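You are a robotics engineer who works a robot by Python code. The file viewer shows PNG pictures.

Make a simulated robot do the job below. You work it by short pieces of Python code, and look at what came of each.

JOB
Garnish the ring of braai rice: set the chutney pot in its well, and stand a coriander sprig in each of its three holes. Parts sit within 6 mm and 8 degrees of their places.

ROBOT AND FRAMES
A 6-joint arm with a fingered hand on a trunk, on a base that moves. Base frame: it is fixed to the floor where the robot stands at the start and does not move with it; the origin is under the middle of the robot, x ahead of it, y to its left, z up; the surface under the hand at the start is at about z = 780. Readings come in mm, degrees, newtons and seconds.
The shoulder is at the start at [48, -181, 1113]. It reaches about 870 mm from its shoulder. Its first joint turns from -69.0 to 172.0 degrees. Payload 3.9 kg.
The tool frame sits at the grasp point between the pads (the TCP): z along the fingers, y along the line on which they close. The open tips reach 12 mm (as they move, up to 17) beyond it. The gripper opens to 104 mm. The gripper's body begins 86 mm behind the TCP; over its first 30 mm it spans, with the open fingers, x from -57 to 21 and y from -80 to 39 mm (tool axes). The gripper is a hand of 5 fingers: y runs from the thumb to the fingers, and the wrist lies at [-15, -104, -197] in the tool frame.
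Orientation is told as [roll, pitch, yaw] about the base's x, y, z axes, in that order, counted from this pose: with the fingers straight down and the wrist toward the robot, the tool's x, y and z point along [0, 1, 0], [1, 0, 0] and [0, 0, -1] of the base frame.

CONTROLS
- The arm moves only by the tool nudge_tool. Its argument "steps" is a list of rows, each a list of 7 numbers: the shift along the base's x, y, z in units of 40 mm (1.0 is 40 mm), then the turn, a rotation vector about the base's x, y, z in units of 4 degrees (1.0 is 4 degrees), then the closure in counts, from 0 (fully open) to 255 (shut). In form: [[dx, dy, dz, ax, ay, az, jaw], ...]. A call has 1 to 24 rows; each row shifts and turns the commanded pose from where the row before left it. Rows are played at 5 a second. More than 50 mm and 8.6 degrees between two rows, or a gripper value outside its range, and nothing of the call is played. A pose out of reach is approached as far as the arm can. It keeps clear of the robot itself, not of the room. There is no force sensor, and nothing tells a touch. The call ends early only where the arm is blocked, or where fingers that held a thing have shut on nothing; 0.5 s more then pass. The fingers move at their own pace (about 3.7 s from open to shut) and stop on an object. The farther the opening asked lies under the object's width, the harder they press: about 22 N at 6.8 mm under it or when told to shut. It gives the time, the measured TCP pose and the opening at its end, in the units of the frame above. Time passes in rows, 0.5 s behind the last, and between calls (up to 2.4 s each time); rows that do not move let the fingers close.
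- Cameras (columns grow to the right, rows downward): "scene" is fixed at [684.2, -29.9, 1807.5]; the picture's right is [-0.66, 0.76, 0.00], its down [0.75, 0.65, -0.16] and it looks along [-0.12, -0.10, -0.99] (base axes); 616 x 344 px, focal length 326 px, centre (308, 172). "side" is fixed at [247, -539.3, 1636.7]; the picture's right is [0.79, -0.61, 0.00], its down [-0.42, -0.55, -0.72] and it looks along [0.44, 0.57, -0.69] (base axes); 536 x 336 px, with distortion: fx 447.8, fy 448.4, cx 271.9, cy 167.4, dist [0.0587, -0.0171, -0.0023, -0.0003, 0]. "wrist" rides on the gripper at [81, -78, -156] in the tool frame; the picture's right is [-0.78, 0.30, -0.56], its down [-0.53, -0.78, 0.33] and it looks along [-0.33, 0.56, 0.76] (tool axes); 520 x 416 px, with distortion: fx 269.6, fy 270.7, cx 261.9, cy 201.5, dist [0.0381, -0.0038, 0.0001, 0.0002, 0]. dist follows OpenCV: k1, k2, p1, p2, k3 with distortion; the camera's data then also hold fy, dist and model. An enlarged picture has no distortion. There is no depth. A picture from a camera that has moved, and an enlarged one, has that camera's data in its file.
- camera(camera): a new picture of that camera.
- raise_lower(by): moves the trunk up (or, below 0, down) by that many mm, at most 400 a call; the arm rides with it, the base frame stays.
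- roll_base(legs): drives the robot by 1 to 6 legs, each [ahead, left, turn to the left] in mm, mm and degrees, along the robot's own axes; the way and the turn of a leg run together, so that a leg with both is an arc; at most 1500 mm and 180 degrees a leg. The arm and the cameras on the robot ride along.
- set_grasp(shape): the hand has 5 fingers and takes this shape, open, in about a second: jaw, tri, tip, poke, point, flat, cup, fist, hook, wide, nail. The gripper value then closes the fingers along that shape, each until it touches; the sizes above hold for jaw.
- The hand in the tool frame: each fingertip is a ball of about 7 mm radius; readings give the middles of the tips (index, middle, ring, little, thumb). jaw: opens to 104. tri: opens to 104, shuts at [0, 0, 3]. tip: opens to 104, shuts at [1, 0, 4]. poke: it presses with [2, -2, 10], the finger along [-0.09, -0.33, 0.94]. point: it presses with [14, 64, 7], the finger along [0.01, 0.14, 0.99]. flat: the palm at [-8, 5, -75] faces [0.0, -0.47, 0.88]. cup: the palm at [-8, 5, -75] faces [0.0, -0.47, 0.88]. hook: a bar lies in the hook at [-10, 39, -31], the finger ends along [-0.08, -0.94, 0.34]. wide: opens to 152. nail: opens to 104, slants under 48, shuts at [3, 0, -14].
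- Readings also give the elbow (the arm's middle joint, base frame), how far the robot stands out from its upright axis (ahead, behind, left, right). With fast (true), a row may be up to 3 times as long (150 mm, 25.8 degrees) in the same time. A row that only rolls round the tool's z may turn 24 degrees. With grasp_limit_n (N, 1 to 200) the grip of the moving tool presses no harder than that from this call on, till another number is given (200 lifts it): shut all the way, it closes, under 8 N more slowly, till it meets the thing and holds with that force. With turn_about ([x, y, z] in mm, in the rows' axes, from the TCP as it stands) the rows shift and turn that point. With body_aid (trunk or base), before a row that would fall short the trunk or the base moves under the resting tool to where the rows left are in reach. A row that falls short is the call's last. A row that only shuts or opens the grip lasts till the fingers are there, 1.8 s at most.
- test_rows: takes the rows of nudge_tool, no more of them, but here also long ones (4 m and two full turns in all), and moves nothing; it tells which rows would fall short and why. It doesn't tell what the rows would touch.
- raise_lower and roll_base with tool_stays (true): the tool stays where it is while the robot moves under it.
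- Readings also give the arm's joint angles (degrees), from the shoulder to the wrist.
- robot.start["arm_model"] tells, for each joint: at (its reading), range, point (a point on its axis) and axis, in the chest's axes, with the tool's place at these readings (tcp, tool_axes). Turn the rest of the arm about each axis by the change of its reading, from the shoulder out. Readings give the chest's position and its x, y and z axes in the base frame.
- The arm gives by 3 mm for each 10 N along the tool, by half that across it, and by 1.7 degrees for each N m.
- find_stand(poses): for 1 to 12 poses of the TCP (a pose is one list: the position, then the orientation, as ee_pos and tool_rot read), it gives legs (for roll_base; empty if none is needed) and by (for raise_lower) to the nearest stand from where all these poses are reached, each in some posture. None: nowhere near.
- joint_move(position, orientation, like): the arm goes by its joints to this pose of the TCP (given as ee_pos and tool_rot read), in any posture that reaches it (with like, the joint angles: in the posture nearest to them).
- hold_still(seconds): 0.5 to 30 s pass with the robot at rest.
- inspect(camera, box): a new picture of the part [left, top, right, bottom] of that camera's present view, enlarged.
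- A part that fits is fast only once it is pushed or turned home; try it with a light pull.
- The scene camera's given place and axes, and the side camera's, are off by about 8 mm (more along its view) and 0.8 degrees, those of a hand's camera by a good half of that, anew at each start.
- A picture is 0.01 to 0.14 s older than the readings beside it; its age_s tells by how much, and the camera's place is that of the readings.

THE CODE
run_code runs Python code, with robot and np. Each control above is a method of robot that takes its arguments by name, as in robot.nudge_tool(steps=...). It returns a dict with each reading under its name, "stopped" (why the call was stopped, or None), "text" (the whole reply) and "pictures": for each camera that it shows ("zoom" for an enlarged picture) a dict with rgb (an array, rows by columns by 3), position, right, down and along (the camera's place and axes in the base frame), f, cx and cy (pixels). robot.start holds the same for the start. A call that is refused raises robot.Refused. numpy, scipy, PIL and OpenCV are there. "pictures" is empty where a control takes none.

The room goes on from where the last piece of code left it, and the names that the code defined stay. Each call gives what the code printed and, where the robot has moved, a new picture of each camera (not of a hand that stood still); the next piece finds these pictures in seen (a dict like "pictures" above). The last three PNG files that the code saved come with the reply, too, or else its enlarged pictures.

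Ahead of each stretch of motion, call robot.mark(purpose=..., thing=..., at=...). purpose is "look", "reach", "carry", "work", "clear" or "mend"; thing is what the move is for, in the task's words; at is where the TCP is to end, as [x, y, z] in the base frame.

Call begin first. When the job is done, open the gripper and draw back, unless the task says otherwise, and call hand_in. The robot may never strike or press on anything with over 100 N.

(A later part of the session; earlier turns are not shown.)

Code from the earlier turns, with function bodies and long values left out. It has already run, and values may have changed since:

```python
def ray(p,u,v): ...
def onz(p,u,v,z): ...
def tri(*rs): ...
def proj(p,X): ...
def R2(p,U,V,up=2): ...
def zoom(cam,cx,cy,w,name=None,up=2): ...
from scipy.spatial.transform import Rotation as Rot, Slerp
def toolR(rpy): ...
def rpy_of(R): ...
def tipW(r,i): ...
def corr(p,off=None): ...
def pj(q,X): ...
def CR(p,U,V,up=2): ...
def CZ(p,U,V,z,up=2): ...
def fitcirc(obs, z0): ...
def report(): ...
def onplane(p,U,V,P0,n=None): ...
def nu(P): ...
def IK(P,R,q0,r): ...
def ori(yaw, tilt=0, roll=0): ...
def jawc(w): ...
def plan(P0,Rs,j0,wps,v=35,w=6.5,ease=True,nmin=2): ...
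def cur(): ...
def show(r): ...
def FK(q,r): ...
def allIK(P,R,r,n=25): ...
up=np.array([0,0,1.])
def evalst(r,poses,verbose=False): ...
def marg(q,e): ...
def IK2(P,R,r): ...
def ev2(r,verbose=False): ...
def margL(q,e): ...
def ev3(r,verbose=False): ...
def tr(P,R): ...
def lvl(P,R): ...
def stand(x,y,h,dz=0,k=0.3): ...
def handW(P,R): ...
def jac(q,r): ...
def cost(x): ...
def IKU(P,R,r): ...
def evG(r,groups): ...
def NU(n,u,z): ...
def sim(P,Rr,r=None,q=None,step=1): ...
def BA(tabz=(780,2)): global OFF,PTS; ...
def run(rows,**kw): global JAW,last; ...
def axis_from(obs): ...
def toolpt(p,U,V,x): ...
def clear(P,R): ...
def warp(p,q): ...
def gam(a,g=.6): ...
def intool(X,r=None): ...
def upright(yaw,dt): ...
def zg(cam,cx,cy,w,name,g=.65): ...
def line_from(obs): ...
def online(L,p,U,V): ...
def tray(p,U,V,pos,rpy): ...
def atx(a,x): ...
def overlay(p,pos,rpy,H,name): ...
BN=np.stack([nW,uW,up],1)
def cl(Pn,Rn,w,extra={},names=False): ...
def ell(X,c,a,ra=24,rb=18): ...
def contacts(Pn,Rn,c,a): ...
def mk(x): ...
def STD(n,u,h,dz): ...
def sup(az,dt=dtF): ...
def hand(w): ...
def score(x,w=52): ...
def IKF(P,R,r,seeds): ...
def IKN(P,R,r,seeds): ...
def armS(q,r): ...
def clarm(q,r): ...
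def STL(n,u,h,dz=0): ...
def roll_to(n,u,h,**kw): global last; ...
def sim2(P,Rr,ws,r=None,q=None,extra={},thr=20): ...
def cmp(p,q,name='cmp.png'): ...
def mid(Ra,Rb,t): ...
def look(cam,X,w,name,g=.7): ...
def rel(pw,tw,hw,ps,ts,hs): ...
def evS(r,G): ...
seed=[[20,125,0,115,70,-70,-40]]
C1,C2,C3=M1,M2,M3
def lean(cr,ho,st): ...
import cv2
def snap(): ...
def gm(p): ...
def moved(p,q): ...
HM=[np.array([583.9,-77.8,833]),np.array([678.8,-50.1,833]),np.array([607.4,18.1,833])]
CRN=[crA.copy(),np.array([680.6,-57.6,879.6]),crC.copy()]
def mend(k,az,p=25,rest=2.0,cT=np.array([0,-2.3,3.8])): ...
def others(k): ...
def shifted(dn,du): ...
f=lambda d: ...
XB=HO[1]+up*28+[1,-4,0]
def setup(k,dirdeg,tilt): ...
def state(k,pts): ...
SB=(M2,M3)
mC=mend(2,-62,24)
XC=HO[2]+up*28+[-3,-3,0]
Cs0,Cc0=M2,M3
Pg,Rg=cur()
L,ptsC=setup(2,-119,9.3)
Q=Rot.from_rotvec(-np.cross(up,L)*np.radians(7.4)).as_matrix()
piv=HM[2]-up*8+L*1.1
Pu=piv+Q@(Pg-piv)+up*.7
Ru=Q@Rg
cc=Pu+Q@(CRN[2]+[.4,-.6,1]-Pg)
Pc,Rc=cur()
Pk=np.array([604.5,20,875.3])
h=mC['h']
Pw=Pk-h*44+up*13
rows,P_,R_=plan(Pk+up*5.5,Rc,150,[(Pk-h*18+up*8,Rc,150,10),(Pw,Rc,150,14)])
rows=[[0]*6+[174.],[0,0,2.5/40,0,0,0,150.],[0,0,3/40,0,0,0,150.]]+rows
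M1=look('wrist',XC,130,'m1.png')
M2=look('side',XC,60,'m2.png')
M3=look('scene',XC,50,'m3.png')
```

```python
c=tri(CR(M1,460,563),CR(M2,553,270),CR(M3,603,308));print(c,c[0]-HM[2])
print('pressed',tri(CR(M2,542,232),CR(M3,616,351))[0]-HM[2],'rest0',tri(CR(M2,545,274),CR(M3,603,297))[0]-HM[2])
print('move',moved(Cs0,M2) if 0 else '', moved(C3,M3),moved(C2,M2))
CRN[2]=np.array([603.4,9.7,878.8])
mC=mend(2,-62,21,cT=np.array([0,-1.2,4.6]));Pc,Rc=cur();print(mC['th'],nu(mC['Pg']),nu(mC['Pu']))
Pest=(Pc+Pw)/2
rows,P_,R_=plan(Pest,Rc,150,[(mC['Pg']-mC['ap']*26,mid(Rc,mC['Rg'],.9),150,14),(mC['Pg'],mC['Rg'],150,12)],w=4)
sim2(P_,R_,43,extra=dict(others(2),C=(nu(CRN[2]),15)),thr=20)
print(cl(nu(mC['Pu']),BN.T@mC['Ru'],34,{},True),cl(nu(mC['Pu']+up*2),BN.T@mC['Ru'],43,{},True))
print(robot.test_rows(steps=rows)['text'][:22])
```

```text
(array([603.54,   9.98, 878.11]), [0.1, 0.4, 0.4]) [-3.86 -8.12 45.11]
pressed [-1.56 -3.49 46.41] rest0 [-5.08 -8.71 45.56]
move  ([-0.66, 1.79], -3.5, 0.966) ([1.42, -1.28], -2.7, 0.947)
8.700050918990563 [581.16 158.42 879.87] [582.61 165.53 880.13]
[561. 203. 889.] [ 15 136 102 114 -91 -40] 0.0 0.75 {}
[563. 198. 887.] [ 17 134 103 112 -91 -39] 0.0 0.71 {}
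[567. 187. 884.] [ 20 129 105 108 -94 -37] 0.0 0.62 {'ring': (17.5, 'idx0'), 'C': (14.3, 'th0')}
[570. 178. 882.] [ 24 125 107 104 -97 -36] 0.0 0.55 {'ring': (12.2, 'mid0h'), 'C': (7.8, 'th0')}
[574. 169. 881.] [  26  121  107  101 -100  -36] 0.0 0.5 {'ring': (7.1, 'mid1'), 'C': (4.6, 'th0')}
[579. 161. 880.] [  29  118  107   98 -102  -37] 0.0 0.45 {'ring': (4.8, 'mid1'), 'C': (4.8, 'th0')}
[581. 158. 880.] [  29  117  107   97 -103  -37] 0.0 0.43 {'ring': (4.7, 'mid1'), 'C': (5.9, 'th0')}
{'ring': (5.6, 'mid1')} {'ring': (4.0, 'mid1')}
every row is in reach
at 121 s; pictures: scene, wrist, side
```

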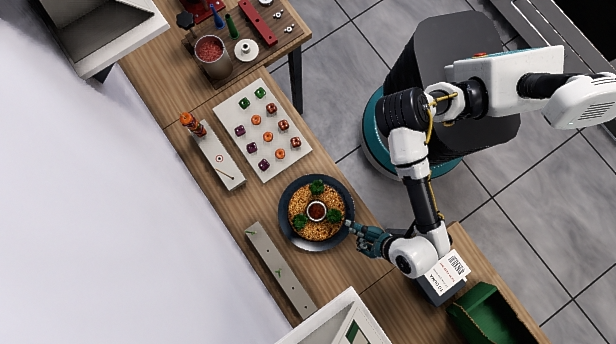

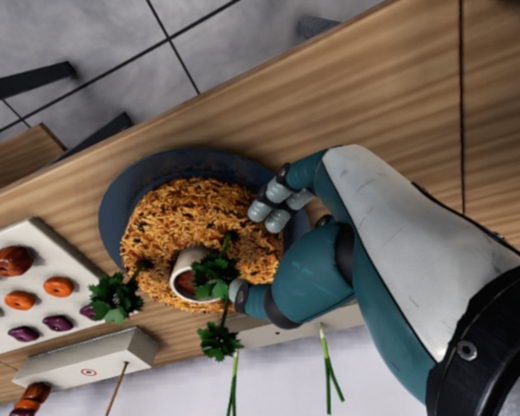

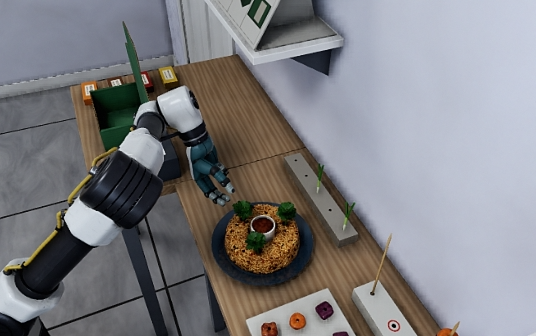

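```python
robot.mark(purpose="mend",thing="leaning coriander sprig in the left hole",at=[float(x) for x in mC['Pu']])
run(rows)
Pc,Rc=cur();print(Pc-mC['Pg'],intool(CRN[2]))
M1=look('wrist',XC,150,'m1.png');M2=look('side',XC,60,'m2.png');M3=look('scene',XC,50,'m3.png')
for p in (M1,M2,M3): print([(pj(corr(p),X_)*2).round().tolist() for X_ in (HM[2],CRN[2])])
```

```text
{'stopped': None, 'clock': 122.0, 'ee_pos': [601.1, 15.3, 878.5], 'tool_rot': [-12.1, 61.9, 93.1], 'opening': 42.8, 'fingertips': [[8.7, 27.8, 4.3], [-9.0, 27.9, 3.8], [-25.0, -7.0, -56.3], [-36.7, -7.6, -61.5], [-0.1, -29.1, 2.6]], 'joint angles': [29.1, 118.3, 0.0, 108.0, 98.6, -102.8, -35.9], 'elbow': [369.6, -113.3, 1057.4], 'chest position': [-31.6, 134.3, 915.1], 'robot x, y, heading': [-90.1, 68.0, 51.9]}
[-1.1   1.13 -1.37] [-0.92 -2.96  5.21]
[[546.0, 266.0], [486.0, 559.0]]
[[550.0, 443.0], [550.0, 267.0]]
[[598.0, 390.0], [599.0, 306.0]]
at 122 s; pictures: scene, wrist, side, m1.png, m2.png, m3.png
```

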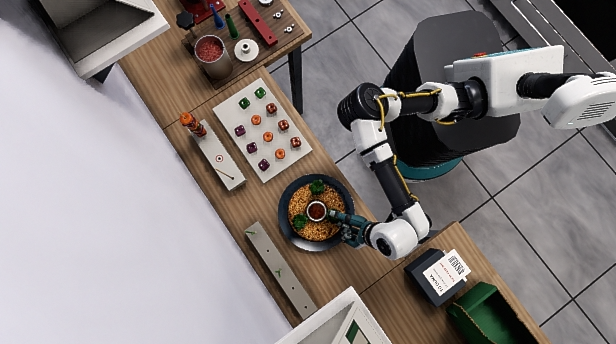

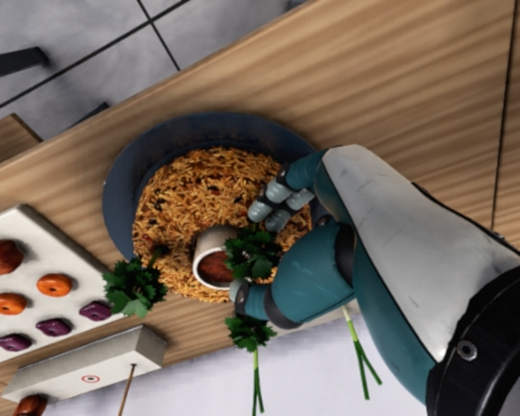

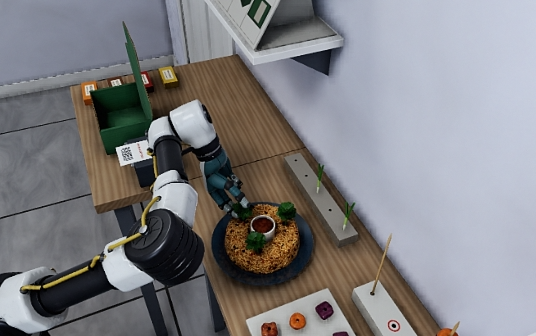

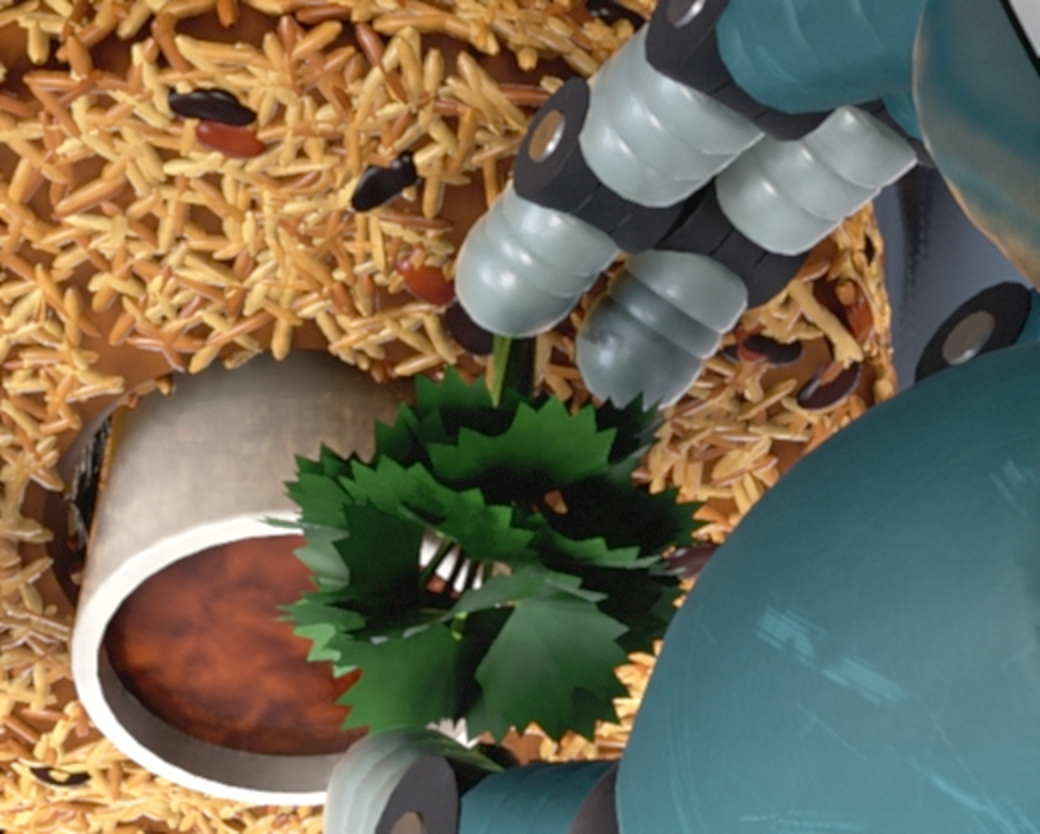

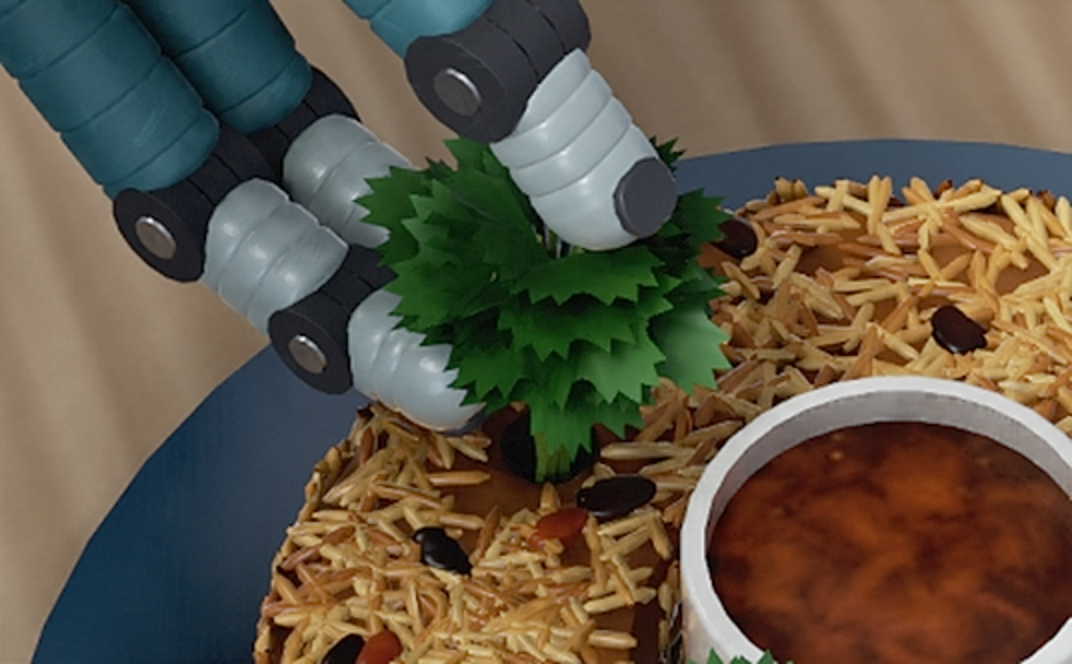

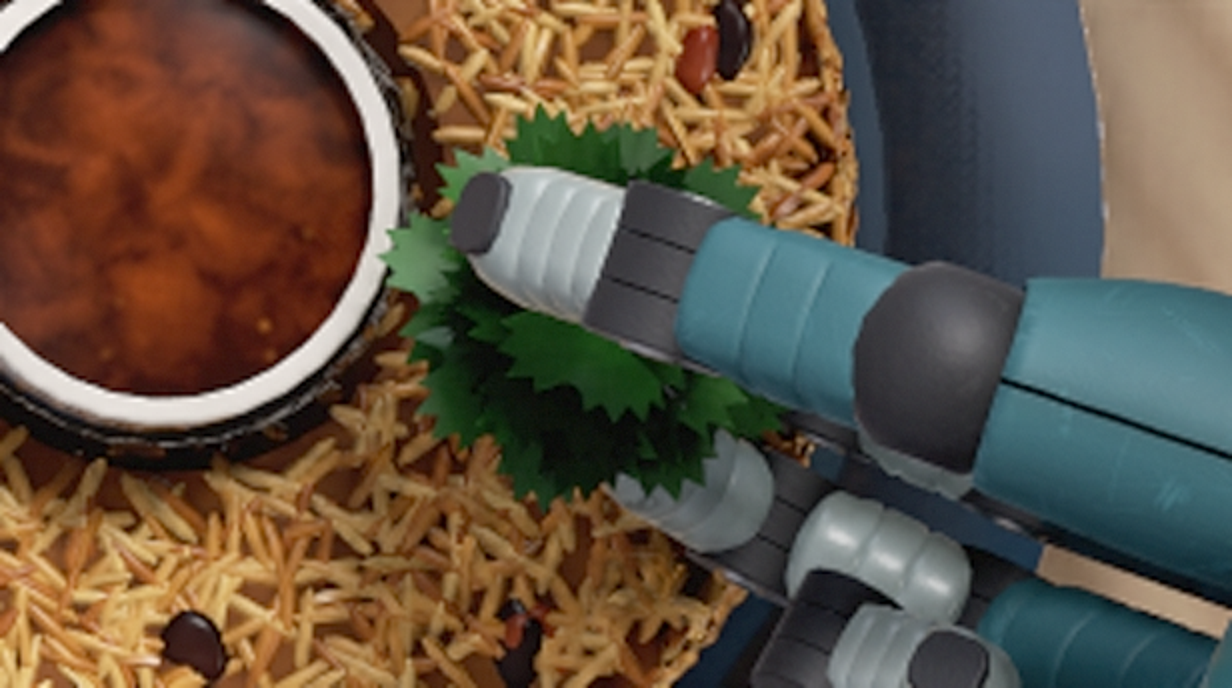

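```python
Cs0,Cc0=M2,M3
run([[0,0,1.5/40,0,0,0,255.],[0]*6+[255.],[0]*6+[255.]],grasp_limit_n=4)
M1=look('wrist',XC,150,'m1.png');M2=look('side',XC,60,'m2.png');M3=look('scene',XC,50,'m3.png')
```

```text
{'stopped': None, 'clock': 123.1, 'ee_pos': [602.1, 14.9, 881.1], 'tool_rot': [-11.9, 62.0, 93.2], 'opening': 25.4, 'fingertips': [[8.5, 16.4, 3.7], [-7.6, 22.3, 3.5], [-25.0, -7.0, -56.3], [-36.7, -7.6, -61.5], [0.1, -23.7, 3.7]], 'joint angles': [29.0, 118.5, 0.0, 107.8, 98.7, -102.7, -36.2], 'elbow': [369.4, -109.7, 1060.1], 'chest position': [-31.6, 134.4, 915.1], 'robot x, y, heading': [-90.1, 68.0, 51.9]}
at 123 s; pictures: scene, wrist, side, m1.png, m2.png, m3.png
```

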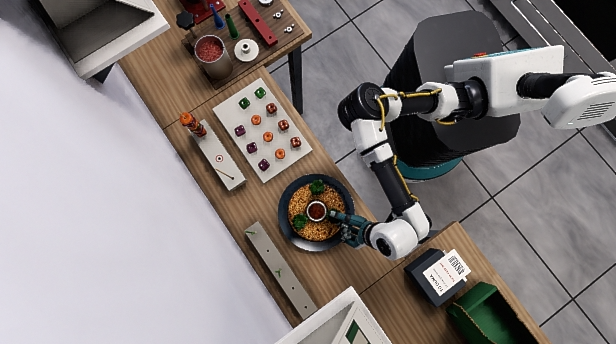

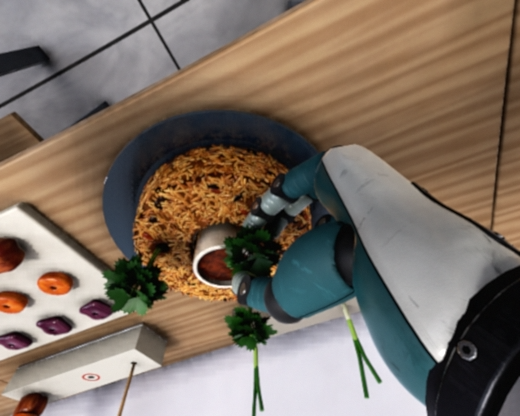

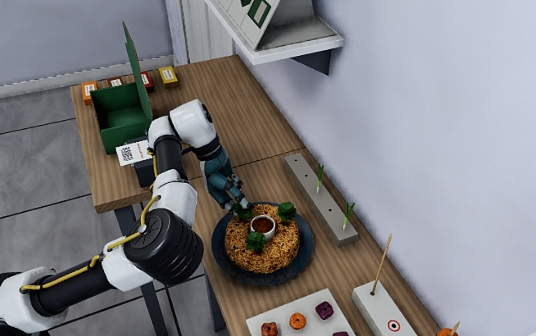

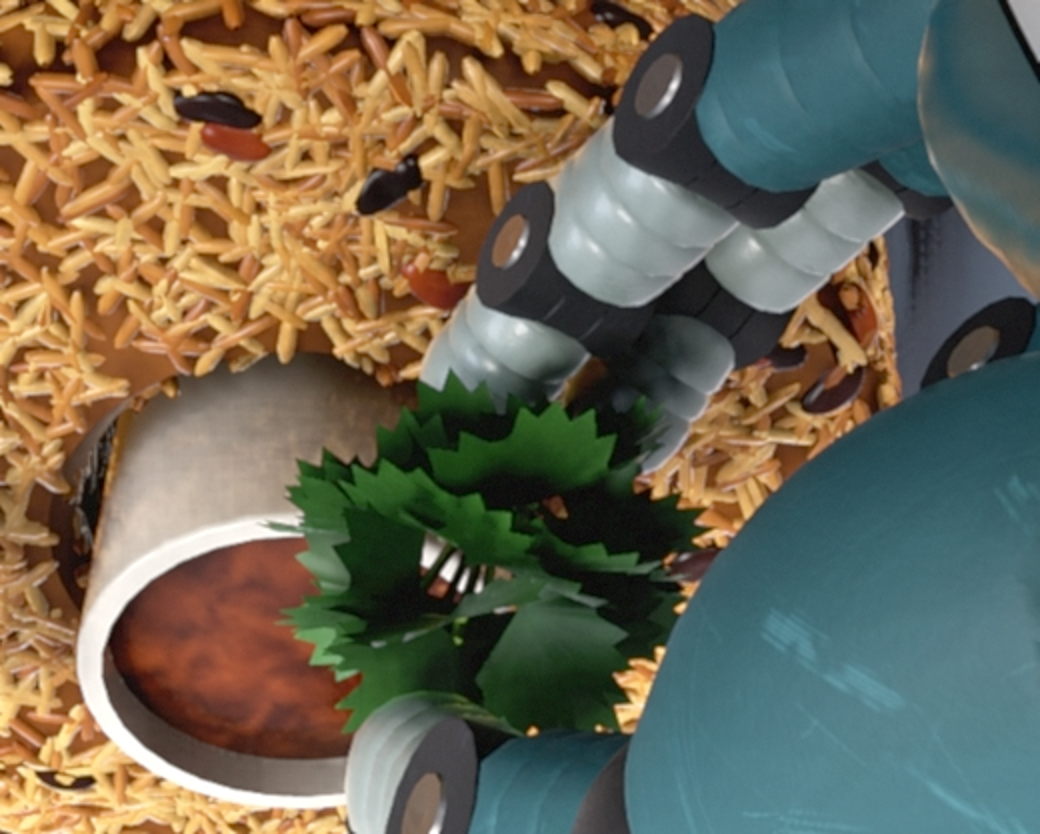

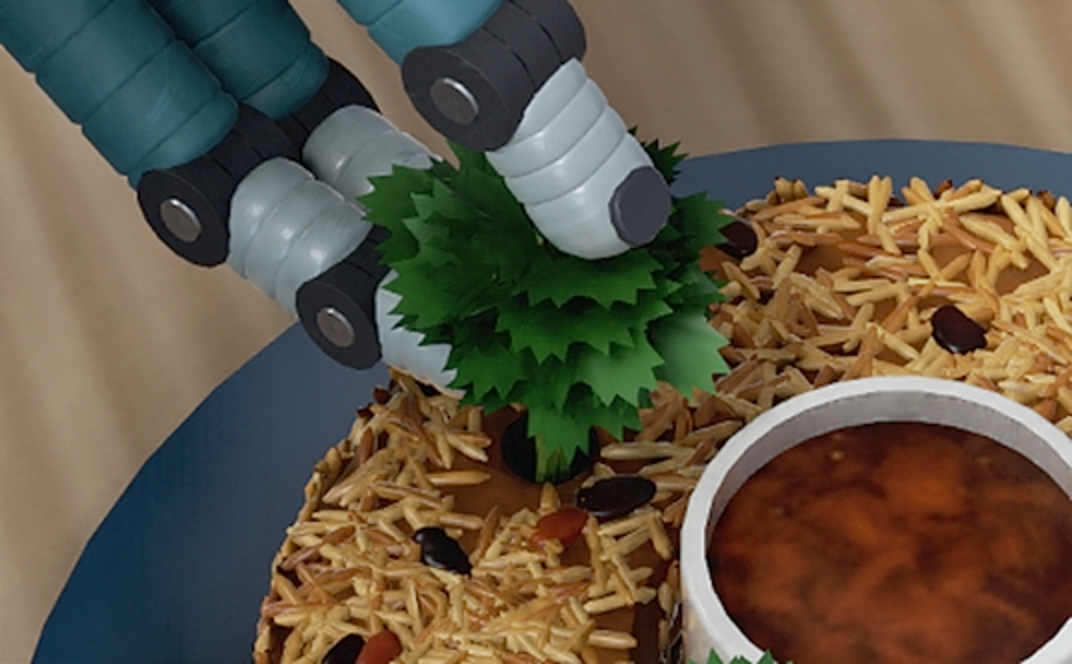

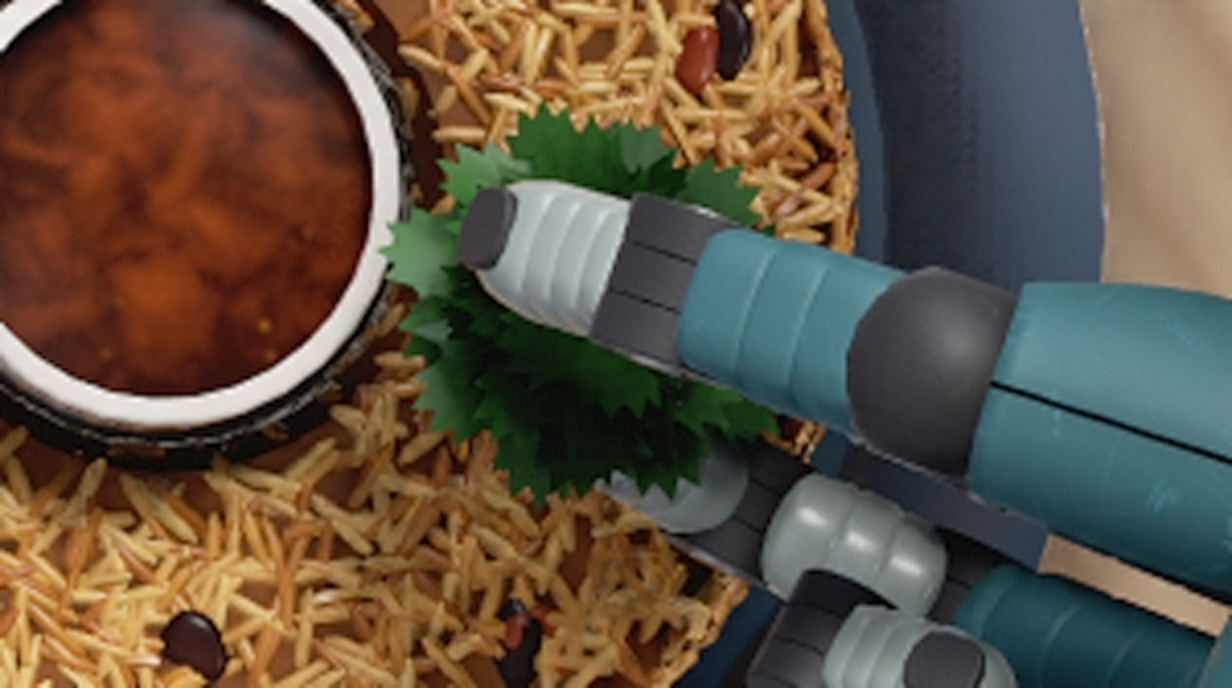

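```python
Pg,Rg=cur();L,ptsC=setup(2,-116,8.7);state(2,ptsC);Cs1,Cc1,Cw1=M2,M3,M1
Q=Rot.from_rotvec(-np.cross(up,L)*np.radians(7.5)).as_matrix();piv=HM[2]-up*6+L*1.4
Pu=piv+Q@(Pg-piv)+up*.5;Ru=Q@Rg
rows,P_,R_=plan(Pg,Rg,255,[(Pu,Ru,255)],w=3.5);print(len(rows),Pu)
run([[0]*6+[255.]]*2+rows);state(2,ptsC)
M1=look('wrist',XC,150,'m1.png');M2=look('side',XC,60,'m2.png');M3=look('scene',XC,50,'m3.png')
cc=Pu+Q@(CRN[2]-Pg)
for p in (M1,M2,M3): print([(pj(corr(p),X_)*2).round().tolist() for X_ in (HM[2],Pu+Ru@ptsC[1],cc,CRN[2])])
```

```text
tip [  0.99   2.04 -29.83] mouth [-0.99 -2.04 -0.17] crown [-4.08 -8.36 45.79] tilt [-3.84 -7.88]
4 [605.21  21.28 881.63]
{'stopped': None, 'clock': 124.9, 'ee_pos': [605.6, 22.2, 880.3], 'tool_rot': [-2.2, 68.0, 101.9], 'opening': 25.5, 'fingertips': [[7.8, 15.8, 3.5], [-8.5, 19.5, 2.4], [-24.5, -5.6, -61.3], [-36.1, -7.1, -67.1], [0.1, -21.5, 2.5]], 'joint angles': [19.0, 127.1, 0.0, 104.1, 104.4, -99.0, -39.0], 'elbow': [369.6, -69.7, 1095.4], 'chest position': [-31.6, 134.4, 915.1], 'robot x, y, heading': [-90.1, 68.0, 51.9]}
tip [  0.03   0.51 -30.95] mouth [-0.26 -0.2  -0.96] crown [-0.7  -1.29 45.52] tilt [-0.55 -1.35]
[[578.0, 266.0], [565.0, 270.0], [525.0, 557.0], [463.0, 555.0]]
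[[550.0, 443.0], [552.0, 450.0], [542.0, 222.0], [550.0, 267.0]]
[[598.0, 390.0], [594.0, 378.0], [624.0, 361.0], [599.0, 306.0]]
at 125 s; pictures: scene, wrist, side, m1.png, m2.png, m3.png
```

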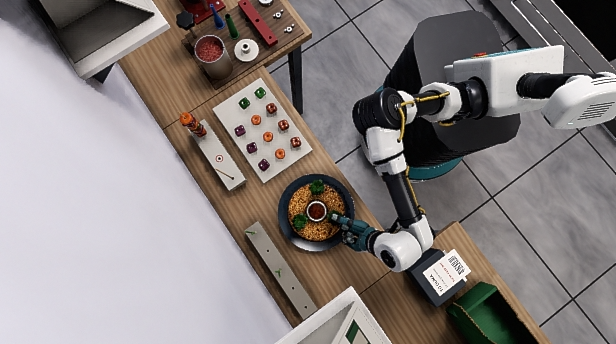

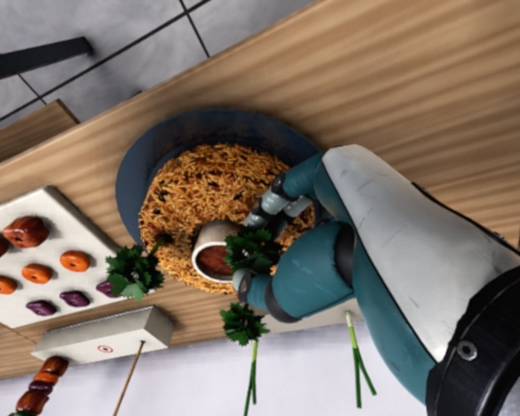

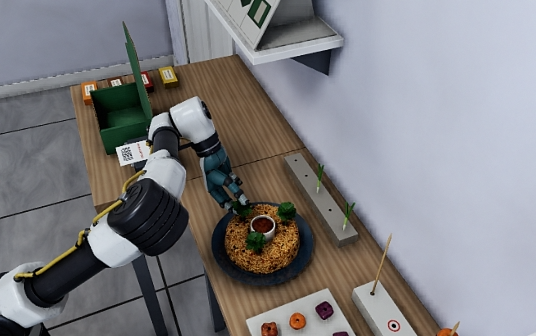

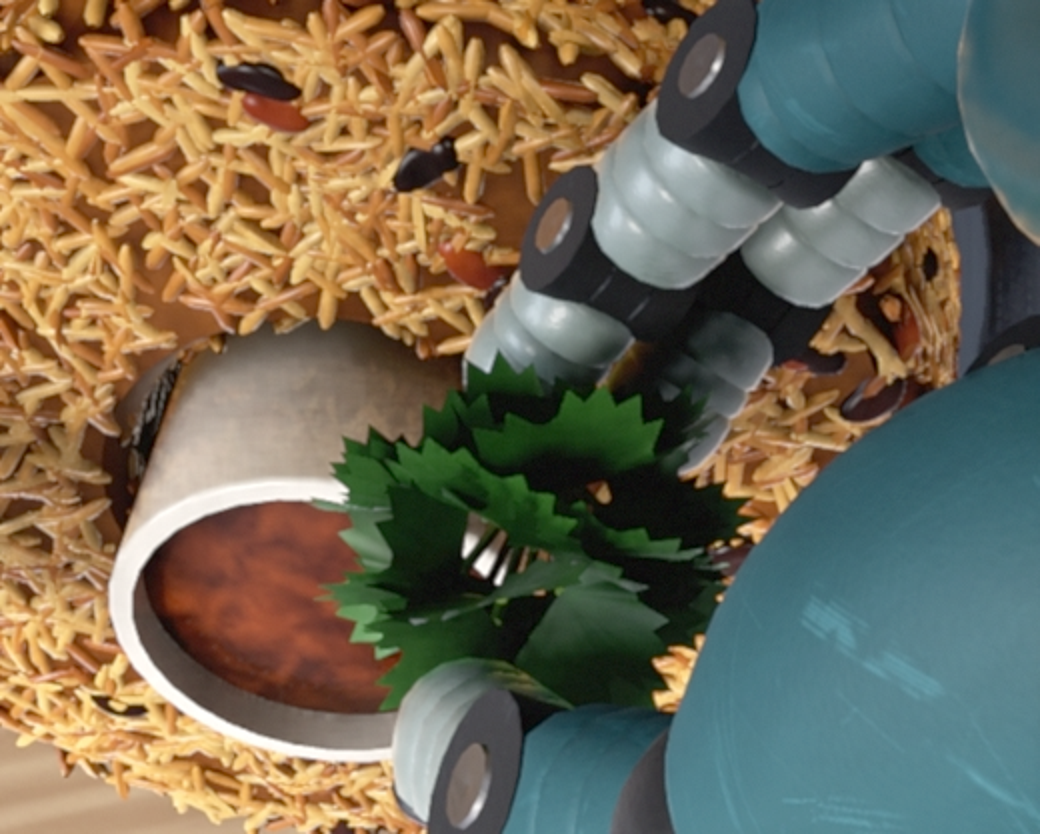

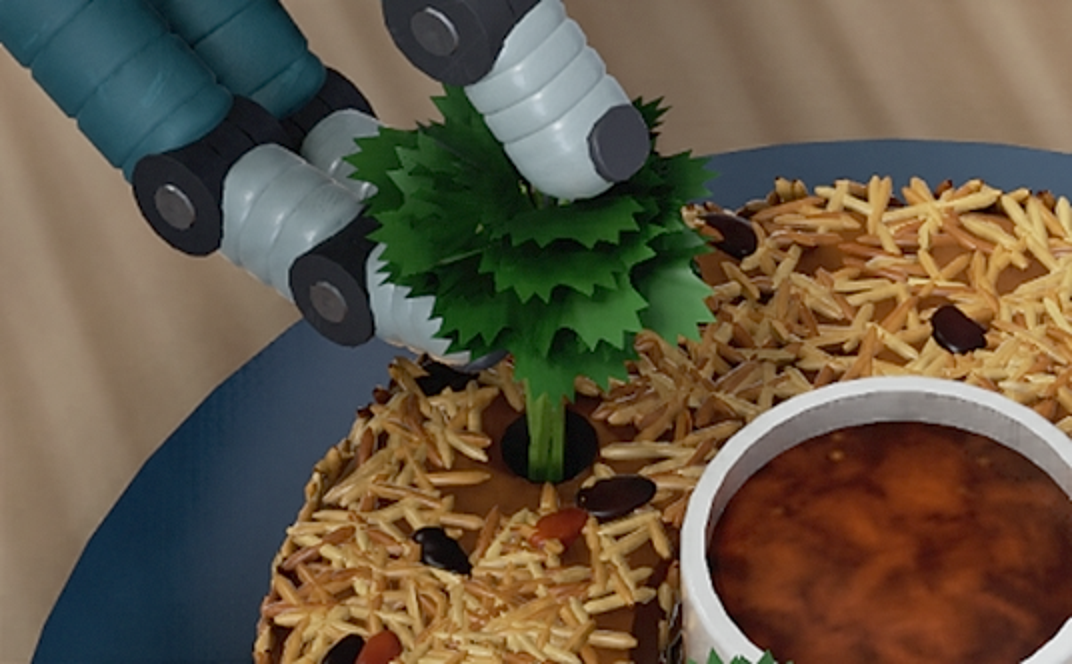

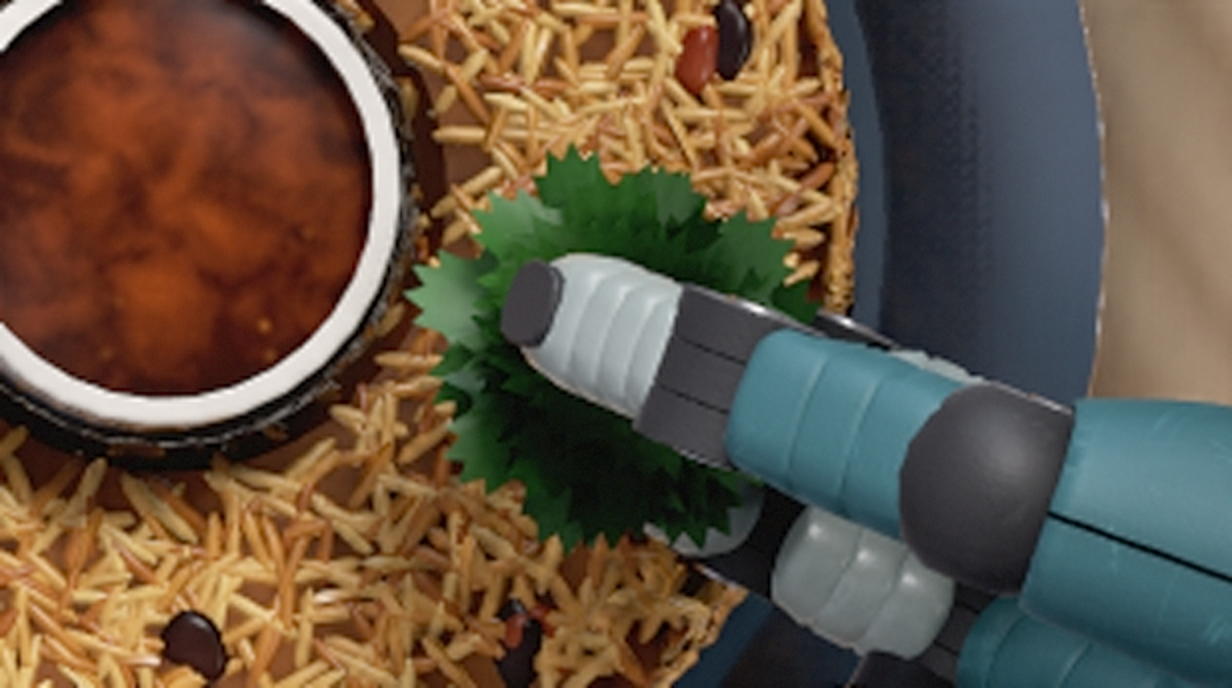

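```python
Cs2,Cc2=M2,M3
def track(p,q,pts,r=16):
    g=lambda z:cv2.resize(z['rgb'],None,fx=2,fy=2,interpolation=cv2.INTER_CUBIC).astype(np.float32)**.6
    a,b=g(p),g(q);o=[]
    for (U,V) in pts:
        T=a[V-r:V+r+1,U-r:U+r+1];s=45;y0,x0=max(0,V-r-s),max(0,U-r-s);m=cv2.matchTemplate(b[y0:V+r+s+1,x0:U+r+s+1],T,cv2.TM_CCOEFF_NORMED);y,x=np.unravel_index(m.argmax(),m.shape);o.append((int(x+x0+r-U),int(y+y0+r-V),round(float(m.max()),2)))
    return o
run([[0,0,-2/40,0,0,0,255.],[0,0,-2/40,0,0,0,255.],[0,0,-1.6/40,0,0,0,255.]])
M2=look('side',XC,60,'m2.png');M3=look('scene',XC,50,'m3.png')
FS=[(175,205),(323,298),(437,32),(620,142),(690,320),(360,155),(535,298)];FC=[(425,290),(570,165),(570,530),(530,300)]
print(track(Cs2,M2,FS));print(track(Cc2,M3,FC))
```

```text
{'stopped': None, 'clock': 125.9, 'ee_pos': [605.6, 21.0, 876.9], 'tool_rot': [-2.3, 68.2, 101.6], 'opening': 25.4, 'fingertips': [[7.7, 13.7, 2.6], [-9.1, 19.1, 3.6], [-24.5, -5.6, -61.3], [-36.8, -7.1, -67.2], [0.3, -23.6, 2.7]], 'joint angles': [18.9, 126.3, 0.0, 104.5, 103.6, -99.1, -38.5], 'elbow': [373.1, -73.4, 1092.4], 'chest position': [-32.2, 135.3, 915.2], 'robot x, y, heading': [-90.1, 68.0, 51.9]}
[(2, 20, 0.94), (3, 18, 0.85), (3, 18, 0.98), (5, 15, 0.33), (10, -12, 0.66), (4, 14, 0.97), (4, 14, 0.95)]
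[(-5, 0, 0.99), (-5, -1, 0.92), (-4, -2, 0.96), (6, 0, 0.48)]
at 126 s; pictures: scene, wrist, side, m2.png, m3.png
```

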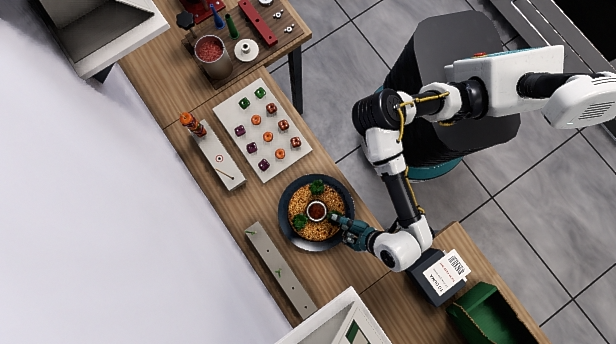

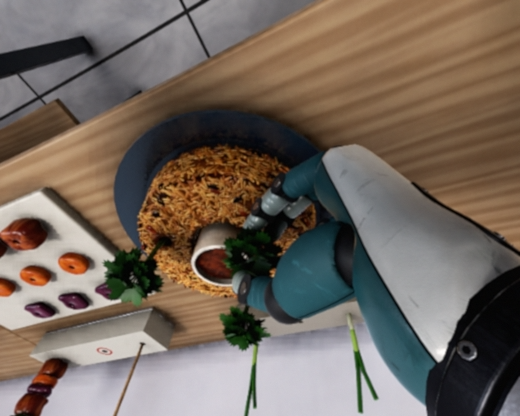

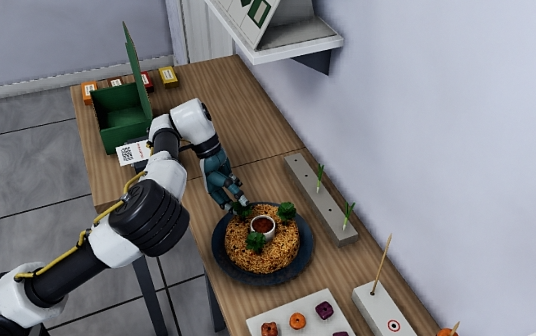

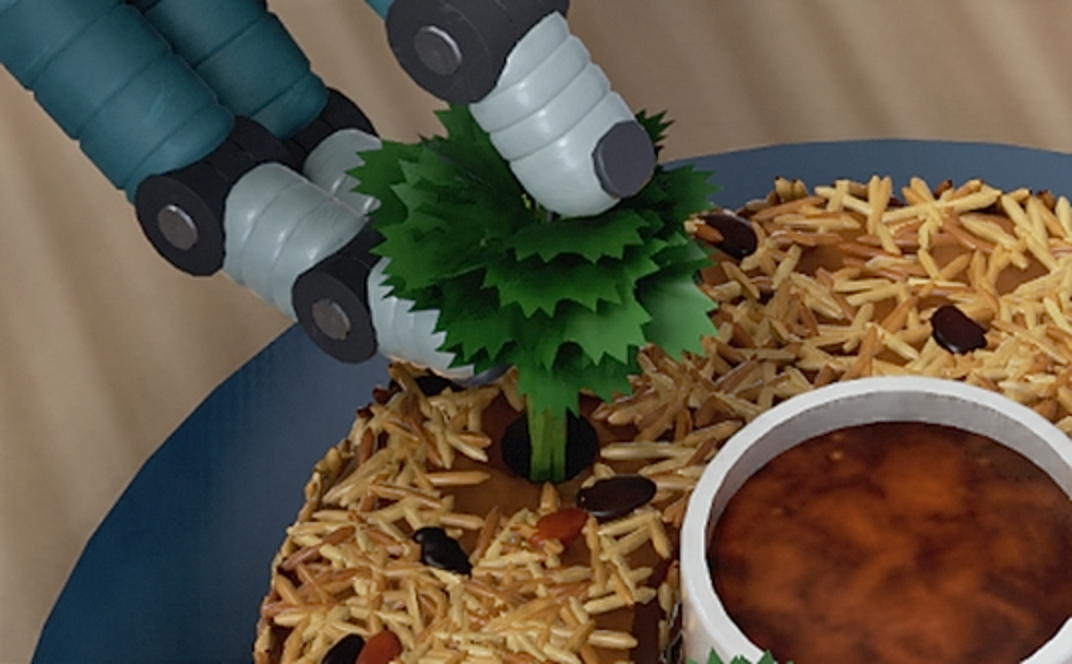

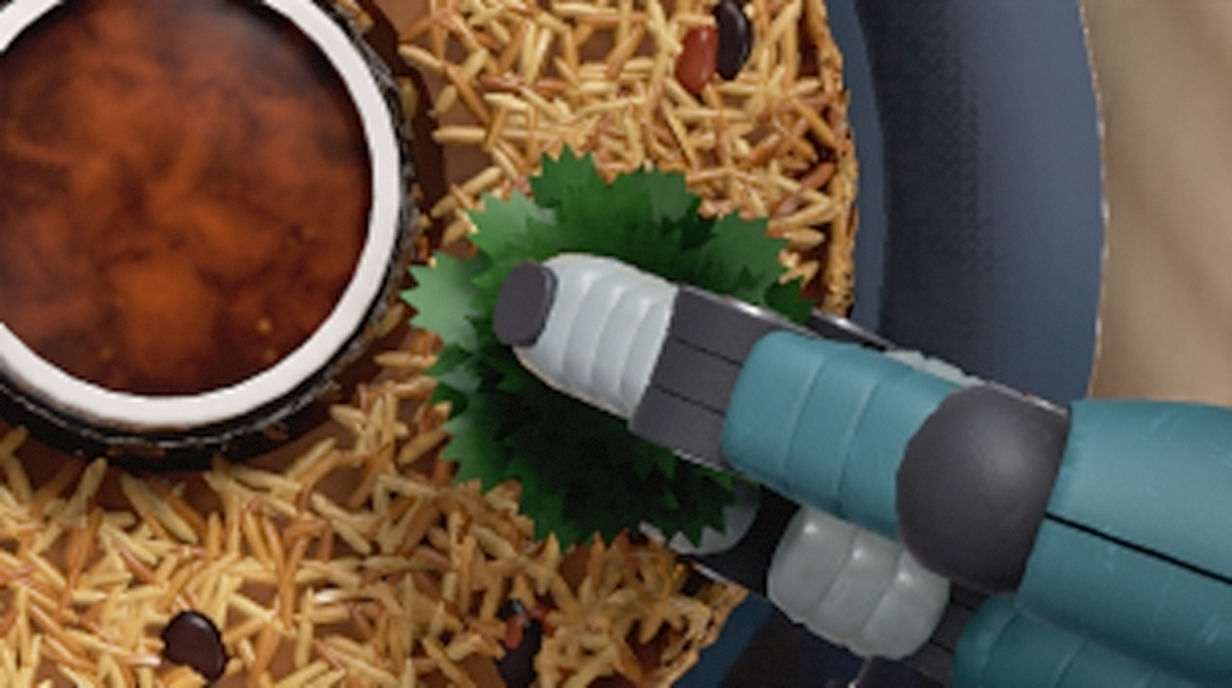

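```python
Cs3,Cc3=M2,M3
h=mC['h'];Pk=np.array([605.4,21.2,875.0]);Pw=Pk-h*44+up*12
robot.mark(purpose="clear",thing="coriander sprig in the left hole",at=[float(x) for x in Pw])
run([[0,0,-1.2/40,0,0,0,255.],[0]*6+[176.]])
M1=look('wrist',XC,150,'m1.png');M2=look('side',XC,60,'m2.png');M3=look('scene',XC,50,'m3.png')
FS=[(177,225),(326,316),(440,50),(364,169),(539,312),(600,352)];FC=[(420,290),(565,165),(566,528)]
print(track(Cs3,M2,FS));print(track(Cc3,M3,FC))
```

```text
{'stopped': None, 'clock': 127.2, 'ee_pos': [603.9, 21.3, 874.3], 'tool_rot': [-2.3, 67.9, 101.9], 'opening': 33.6, 'fingertips': [[8.6, 18.3, 3.6], [-9.4, 22.0, 2.4], [-25.0, -5.9, -63.0], [-36.8, -7.1, -67.2], [-0.8, -28.7, 3.5]], 'joint angles': [18.9, 126.1, 0.0, 104.8, 103.5, -99.0, -38.3], 'elbow': [372.5, -73.5, 1088.6], 'chest position': [-31.8, 135.4, 915.1], 'robot x, y, heading': [-90.1, 68.0, 51.9]}
[(-7, 17, 0.95), (-8, 21, 0.79), (5, -6, 0.98), (6, -2, 0.98), (5, 0, 0.94), (5, 0, 0.98)]
[(-4, -3, 0.97), (-4, -3, 0.97), (-32, -21, 0.91)]
at 127 s; pictures: scene, wrist, side, m1.png, m2.png, m3.png
```

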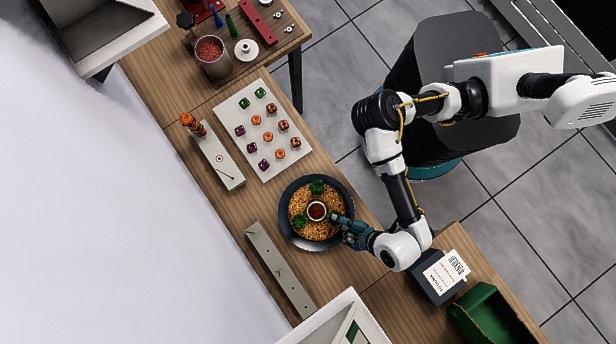

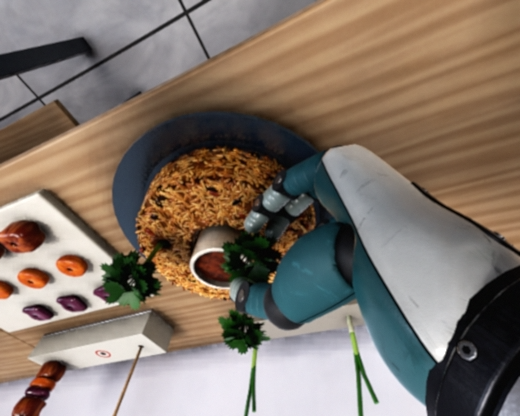

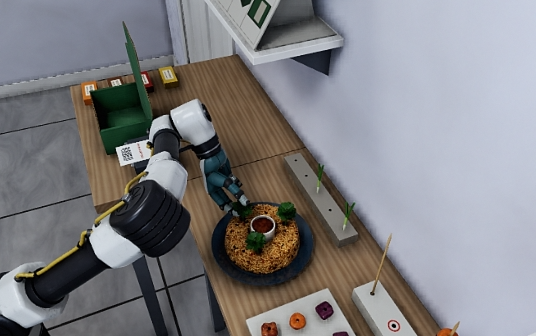

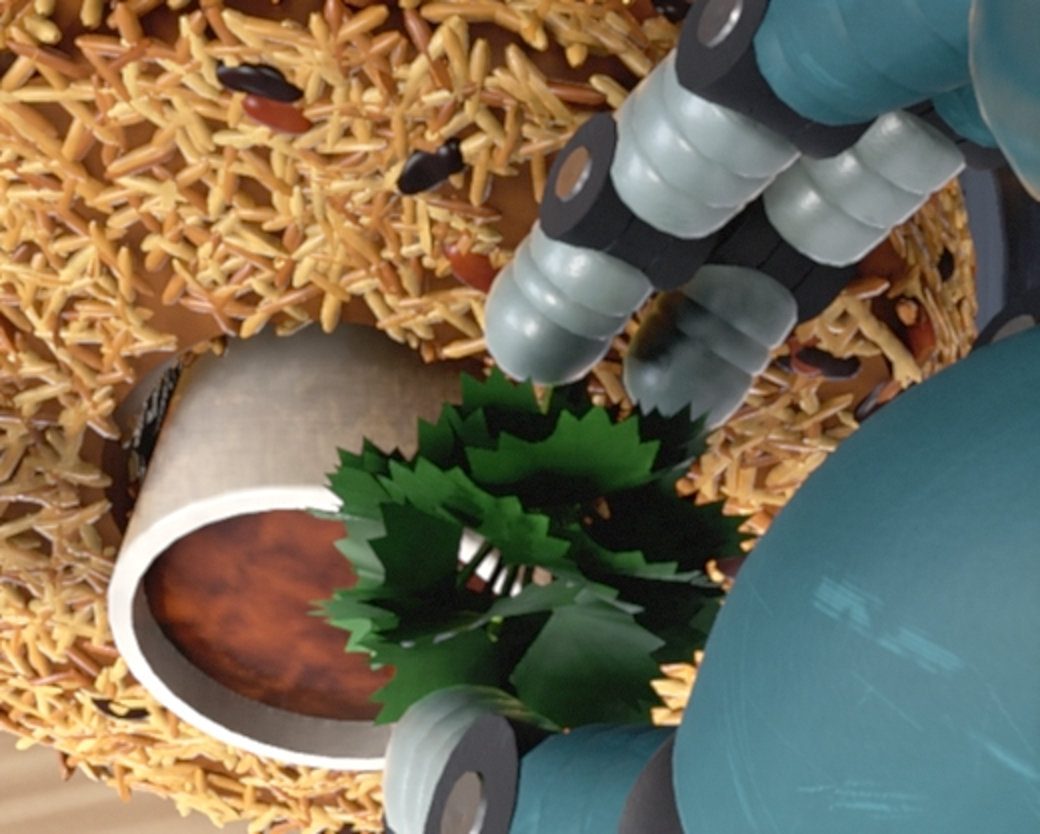

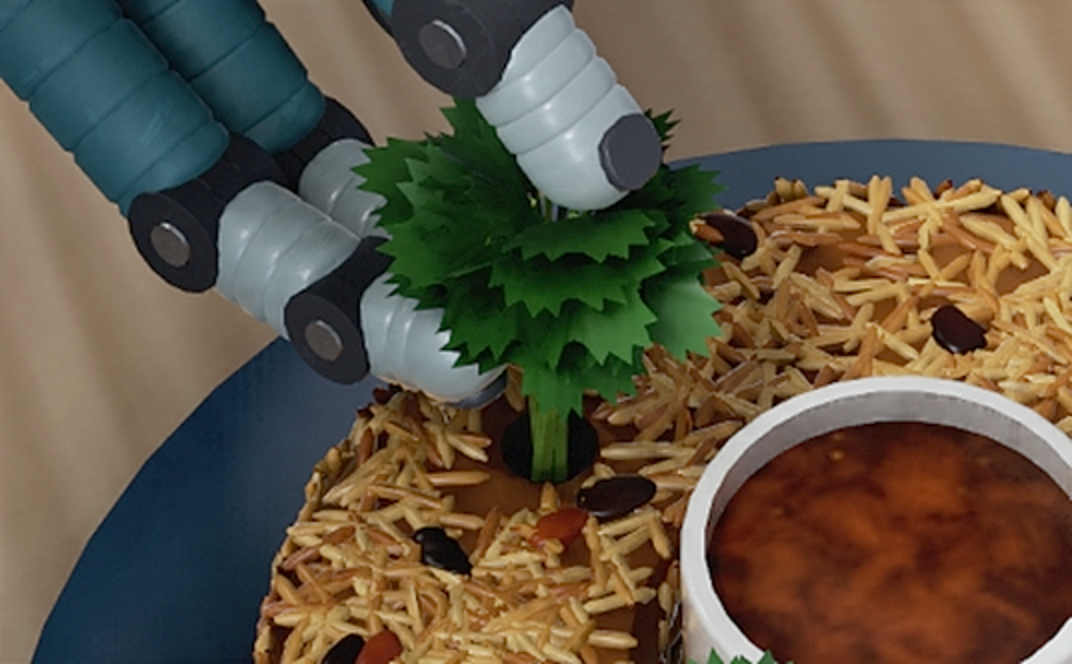

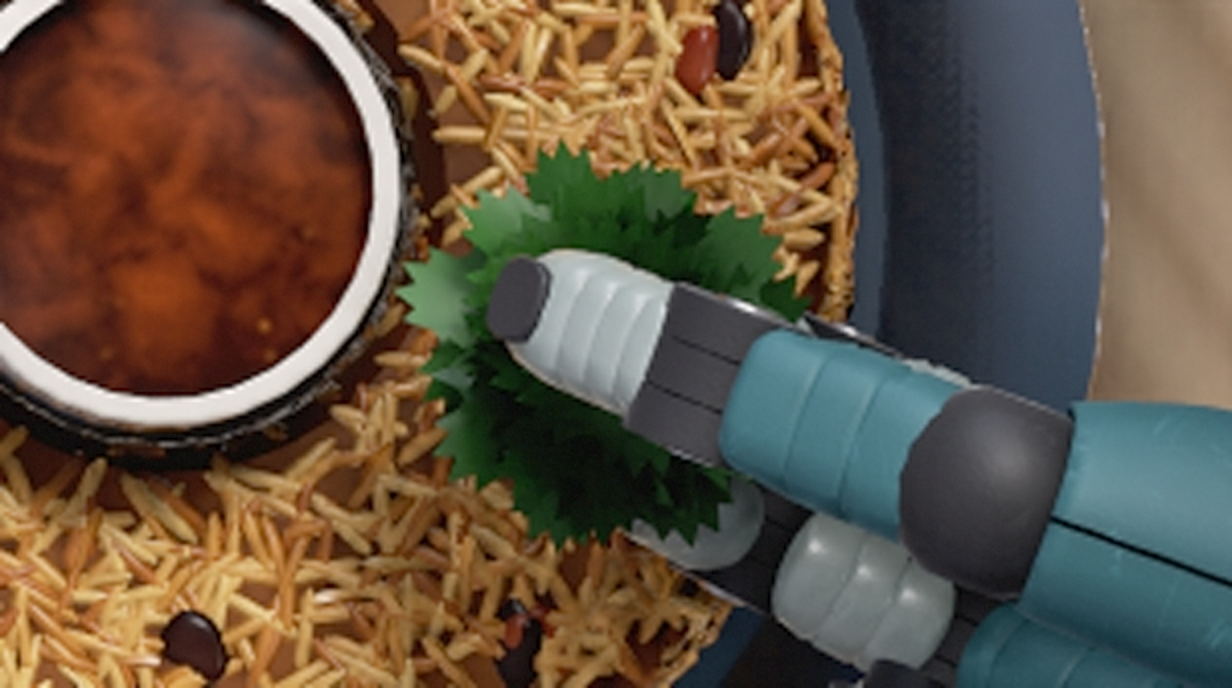

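```python
Pc,Rc=cur();Cs4,Cc4=M2,M3
rows,P_,R_=plan(Pk+up*7.5,Rc,148,[(Pk-h*18+up*8.5,Rc,148,10),(Pw,Rc,148,14)])
rows=[[0,0,3/40,0,0,0,176.],[0,0,2.5/40,0,0,0,162.],[0,0,2/40,0,0,0,148.]]+rows
assert robot.test_rows(steps=rows)['text'].startswith('every')
run(rows)
print('B moved',moved(SB[0],look('side',XB,60,'m2.png')))
M1=look('wrist',XC,130,'m1.png');M2=look('side',XC,60,'m2.png');M3=look('scene',XC,50,'m3.png');SC=(M2,M3)
for p in (M1,M2,M3): print([(pj(corr(p),X_)*2).round().tolist() for X_ in (HM[2],HM[2]+up*46,CRN[2])])
print(track(Cs4,M2,[(370,167),(544,312),(605,352)]),track(Cc4,M3,[(416,287),(561,162)]))
```

```text
{'stopped': None, 'clock': 129.2, 'ee_pos': [593.8, 64.0, 885.6], 'tool_rot': [-2.2, 68.0, 101.9], 'opening': 43.6, 'fingertips': [[7.7, 29.0, 4.3], [-7.7, 28.6, 3.8], [-25.6, -7.6, -54.8], [-36.5, -8.8, -61.6], [-0.1, -29.4, 3.4]], 'joint angles': [11.9, 138.9, 0.0, 102.2, 114.8, -90.7, -38.8], 'elbow': [352.3, -15.1, 1135.5], 'chest position': [-31.2, 134.6, 914.7], 'robot x, y, heading': [-90.1, 68.0, 51.9]}
B moved ([-0.05, 0.06], -0.1, 0.986)
[[600.0, 245.0], [534.0, 561.0], [448.0, 568.0]]
[[550.0, 443.0], [539.0, 212.0], [550.0, 267.0]]
[[598.0, 390.0], [633.0, 381.0], [599.0, 306.0]]
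[(7, 25, 0.89), (8, 40, 0.94), (7, 38, 0.96)] [(-43, -45, 0.68), (-20, -36, 0.96)]
at 129 s; pictures: scene, wrist, side, m1.png, m2.png, m3.png
```

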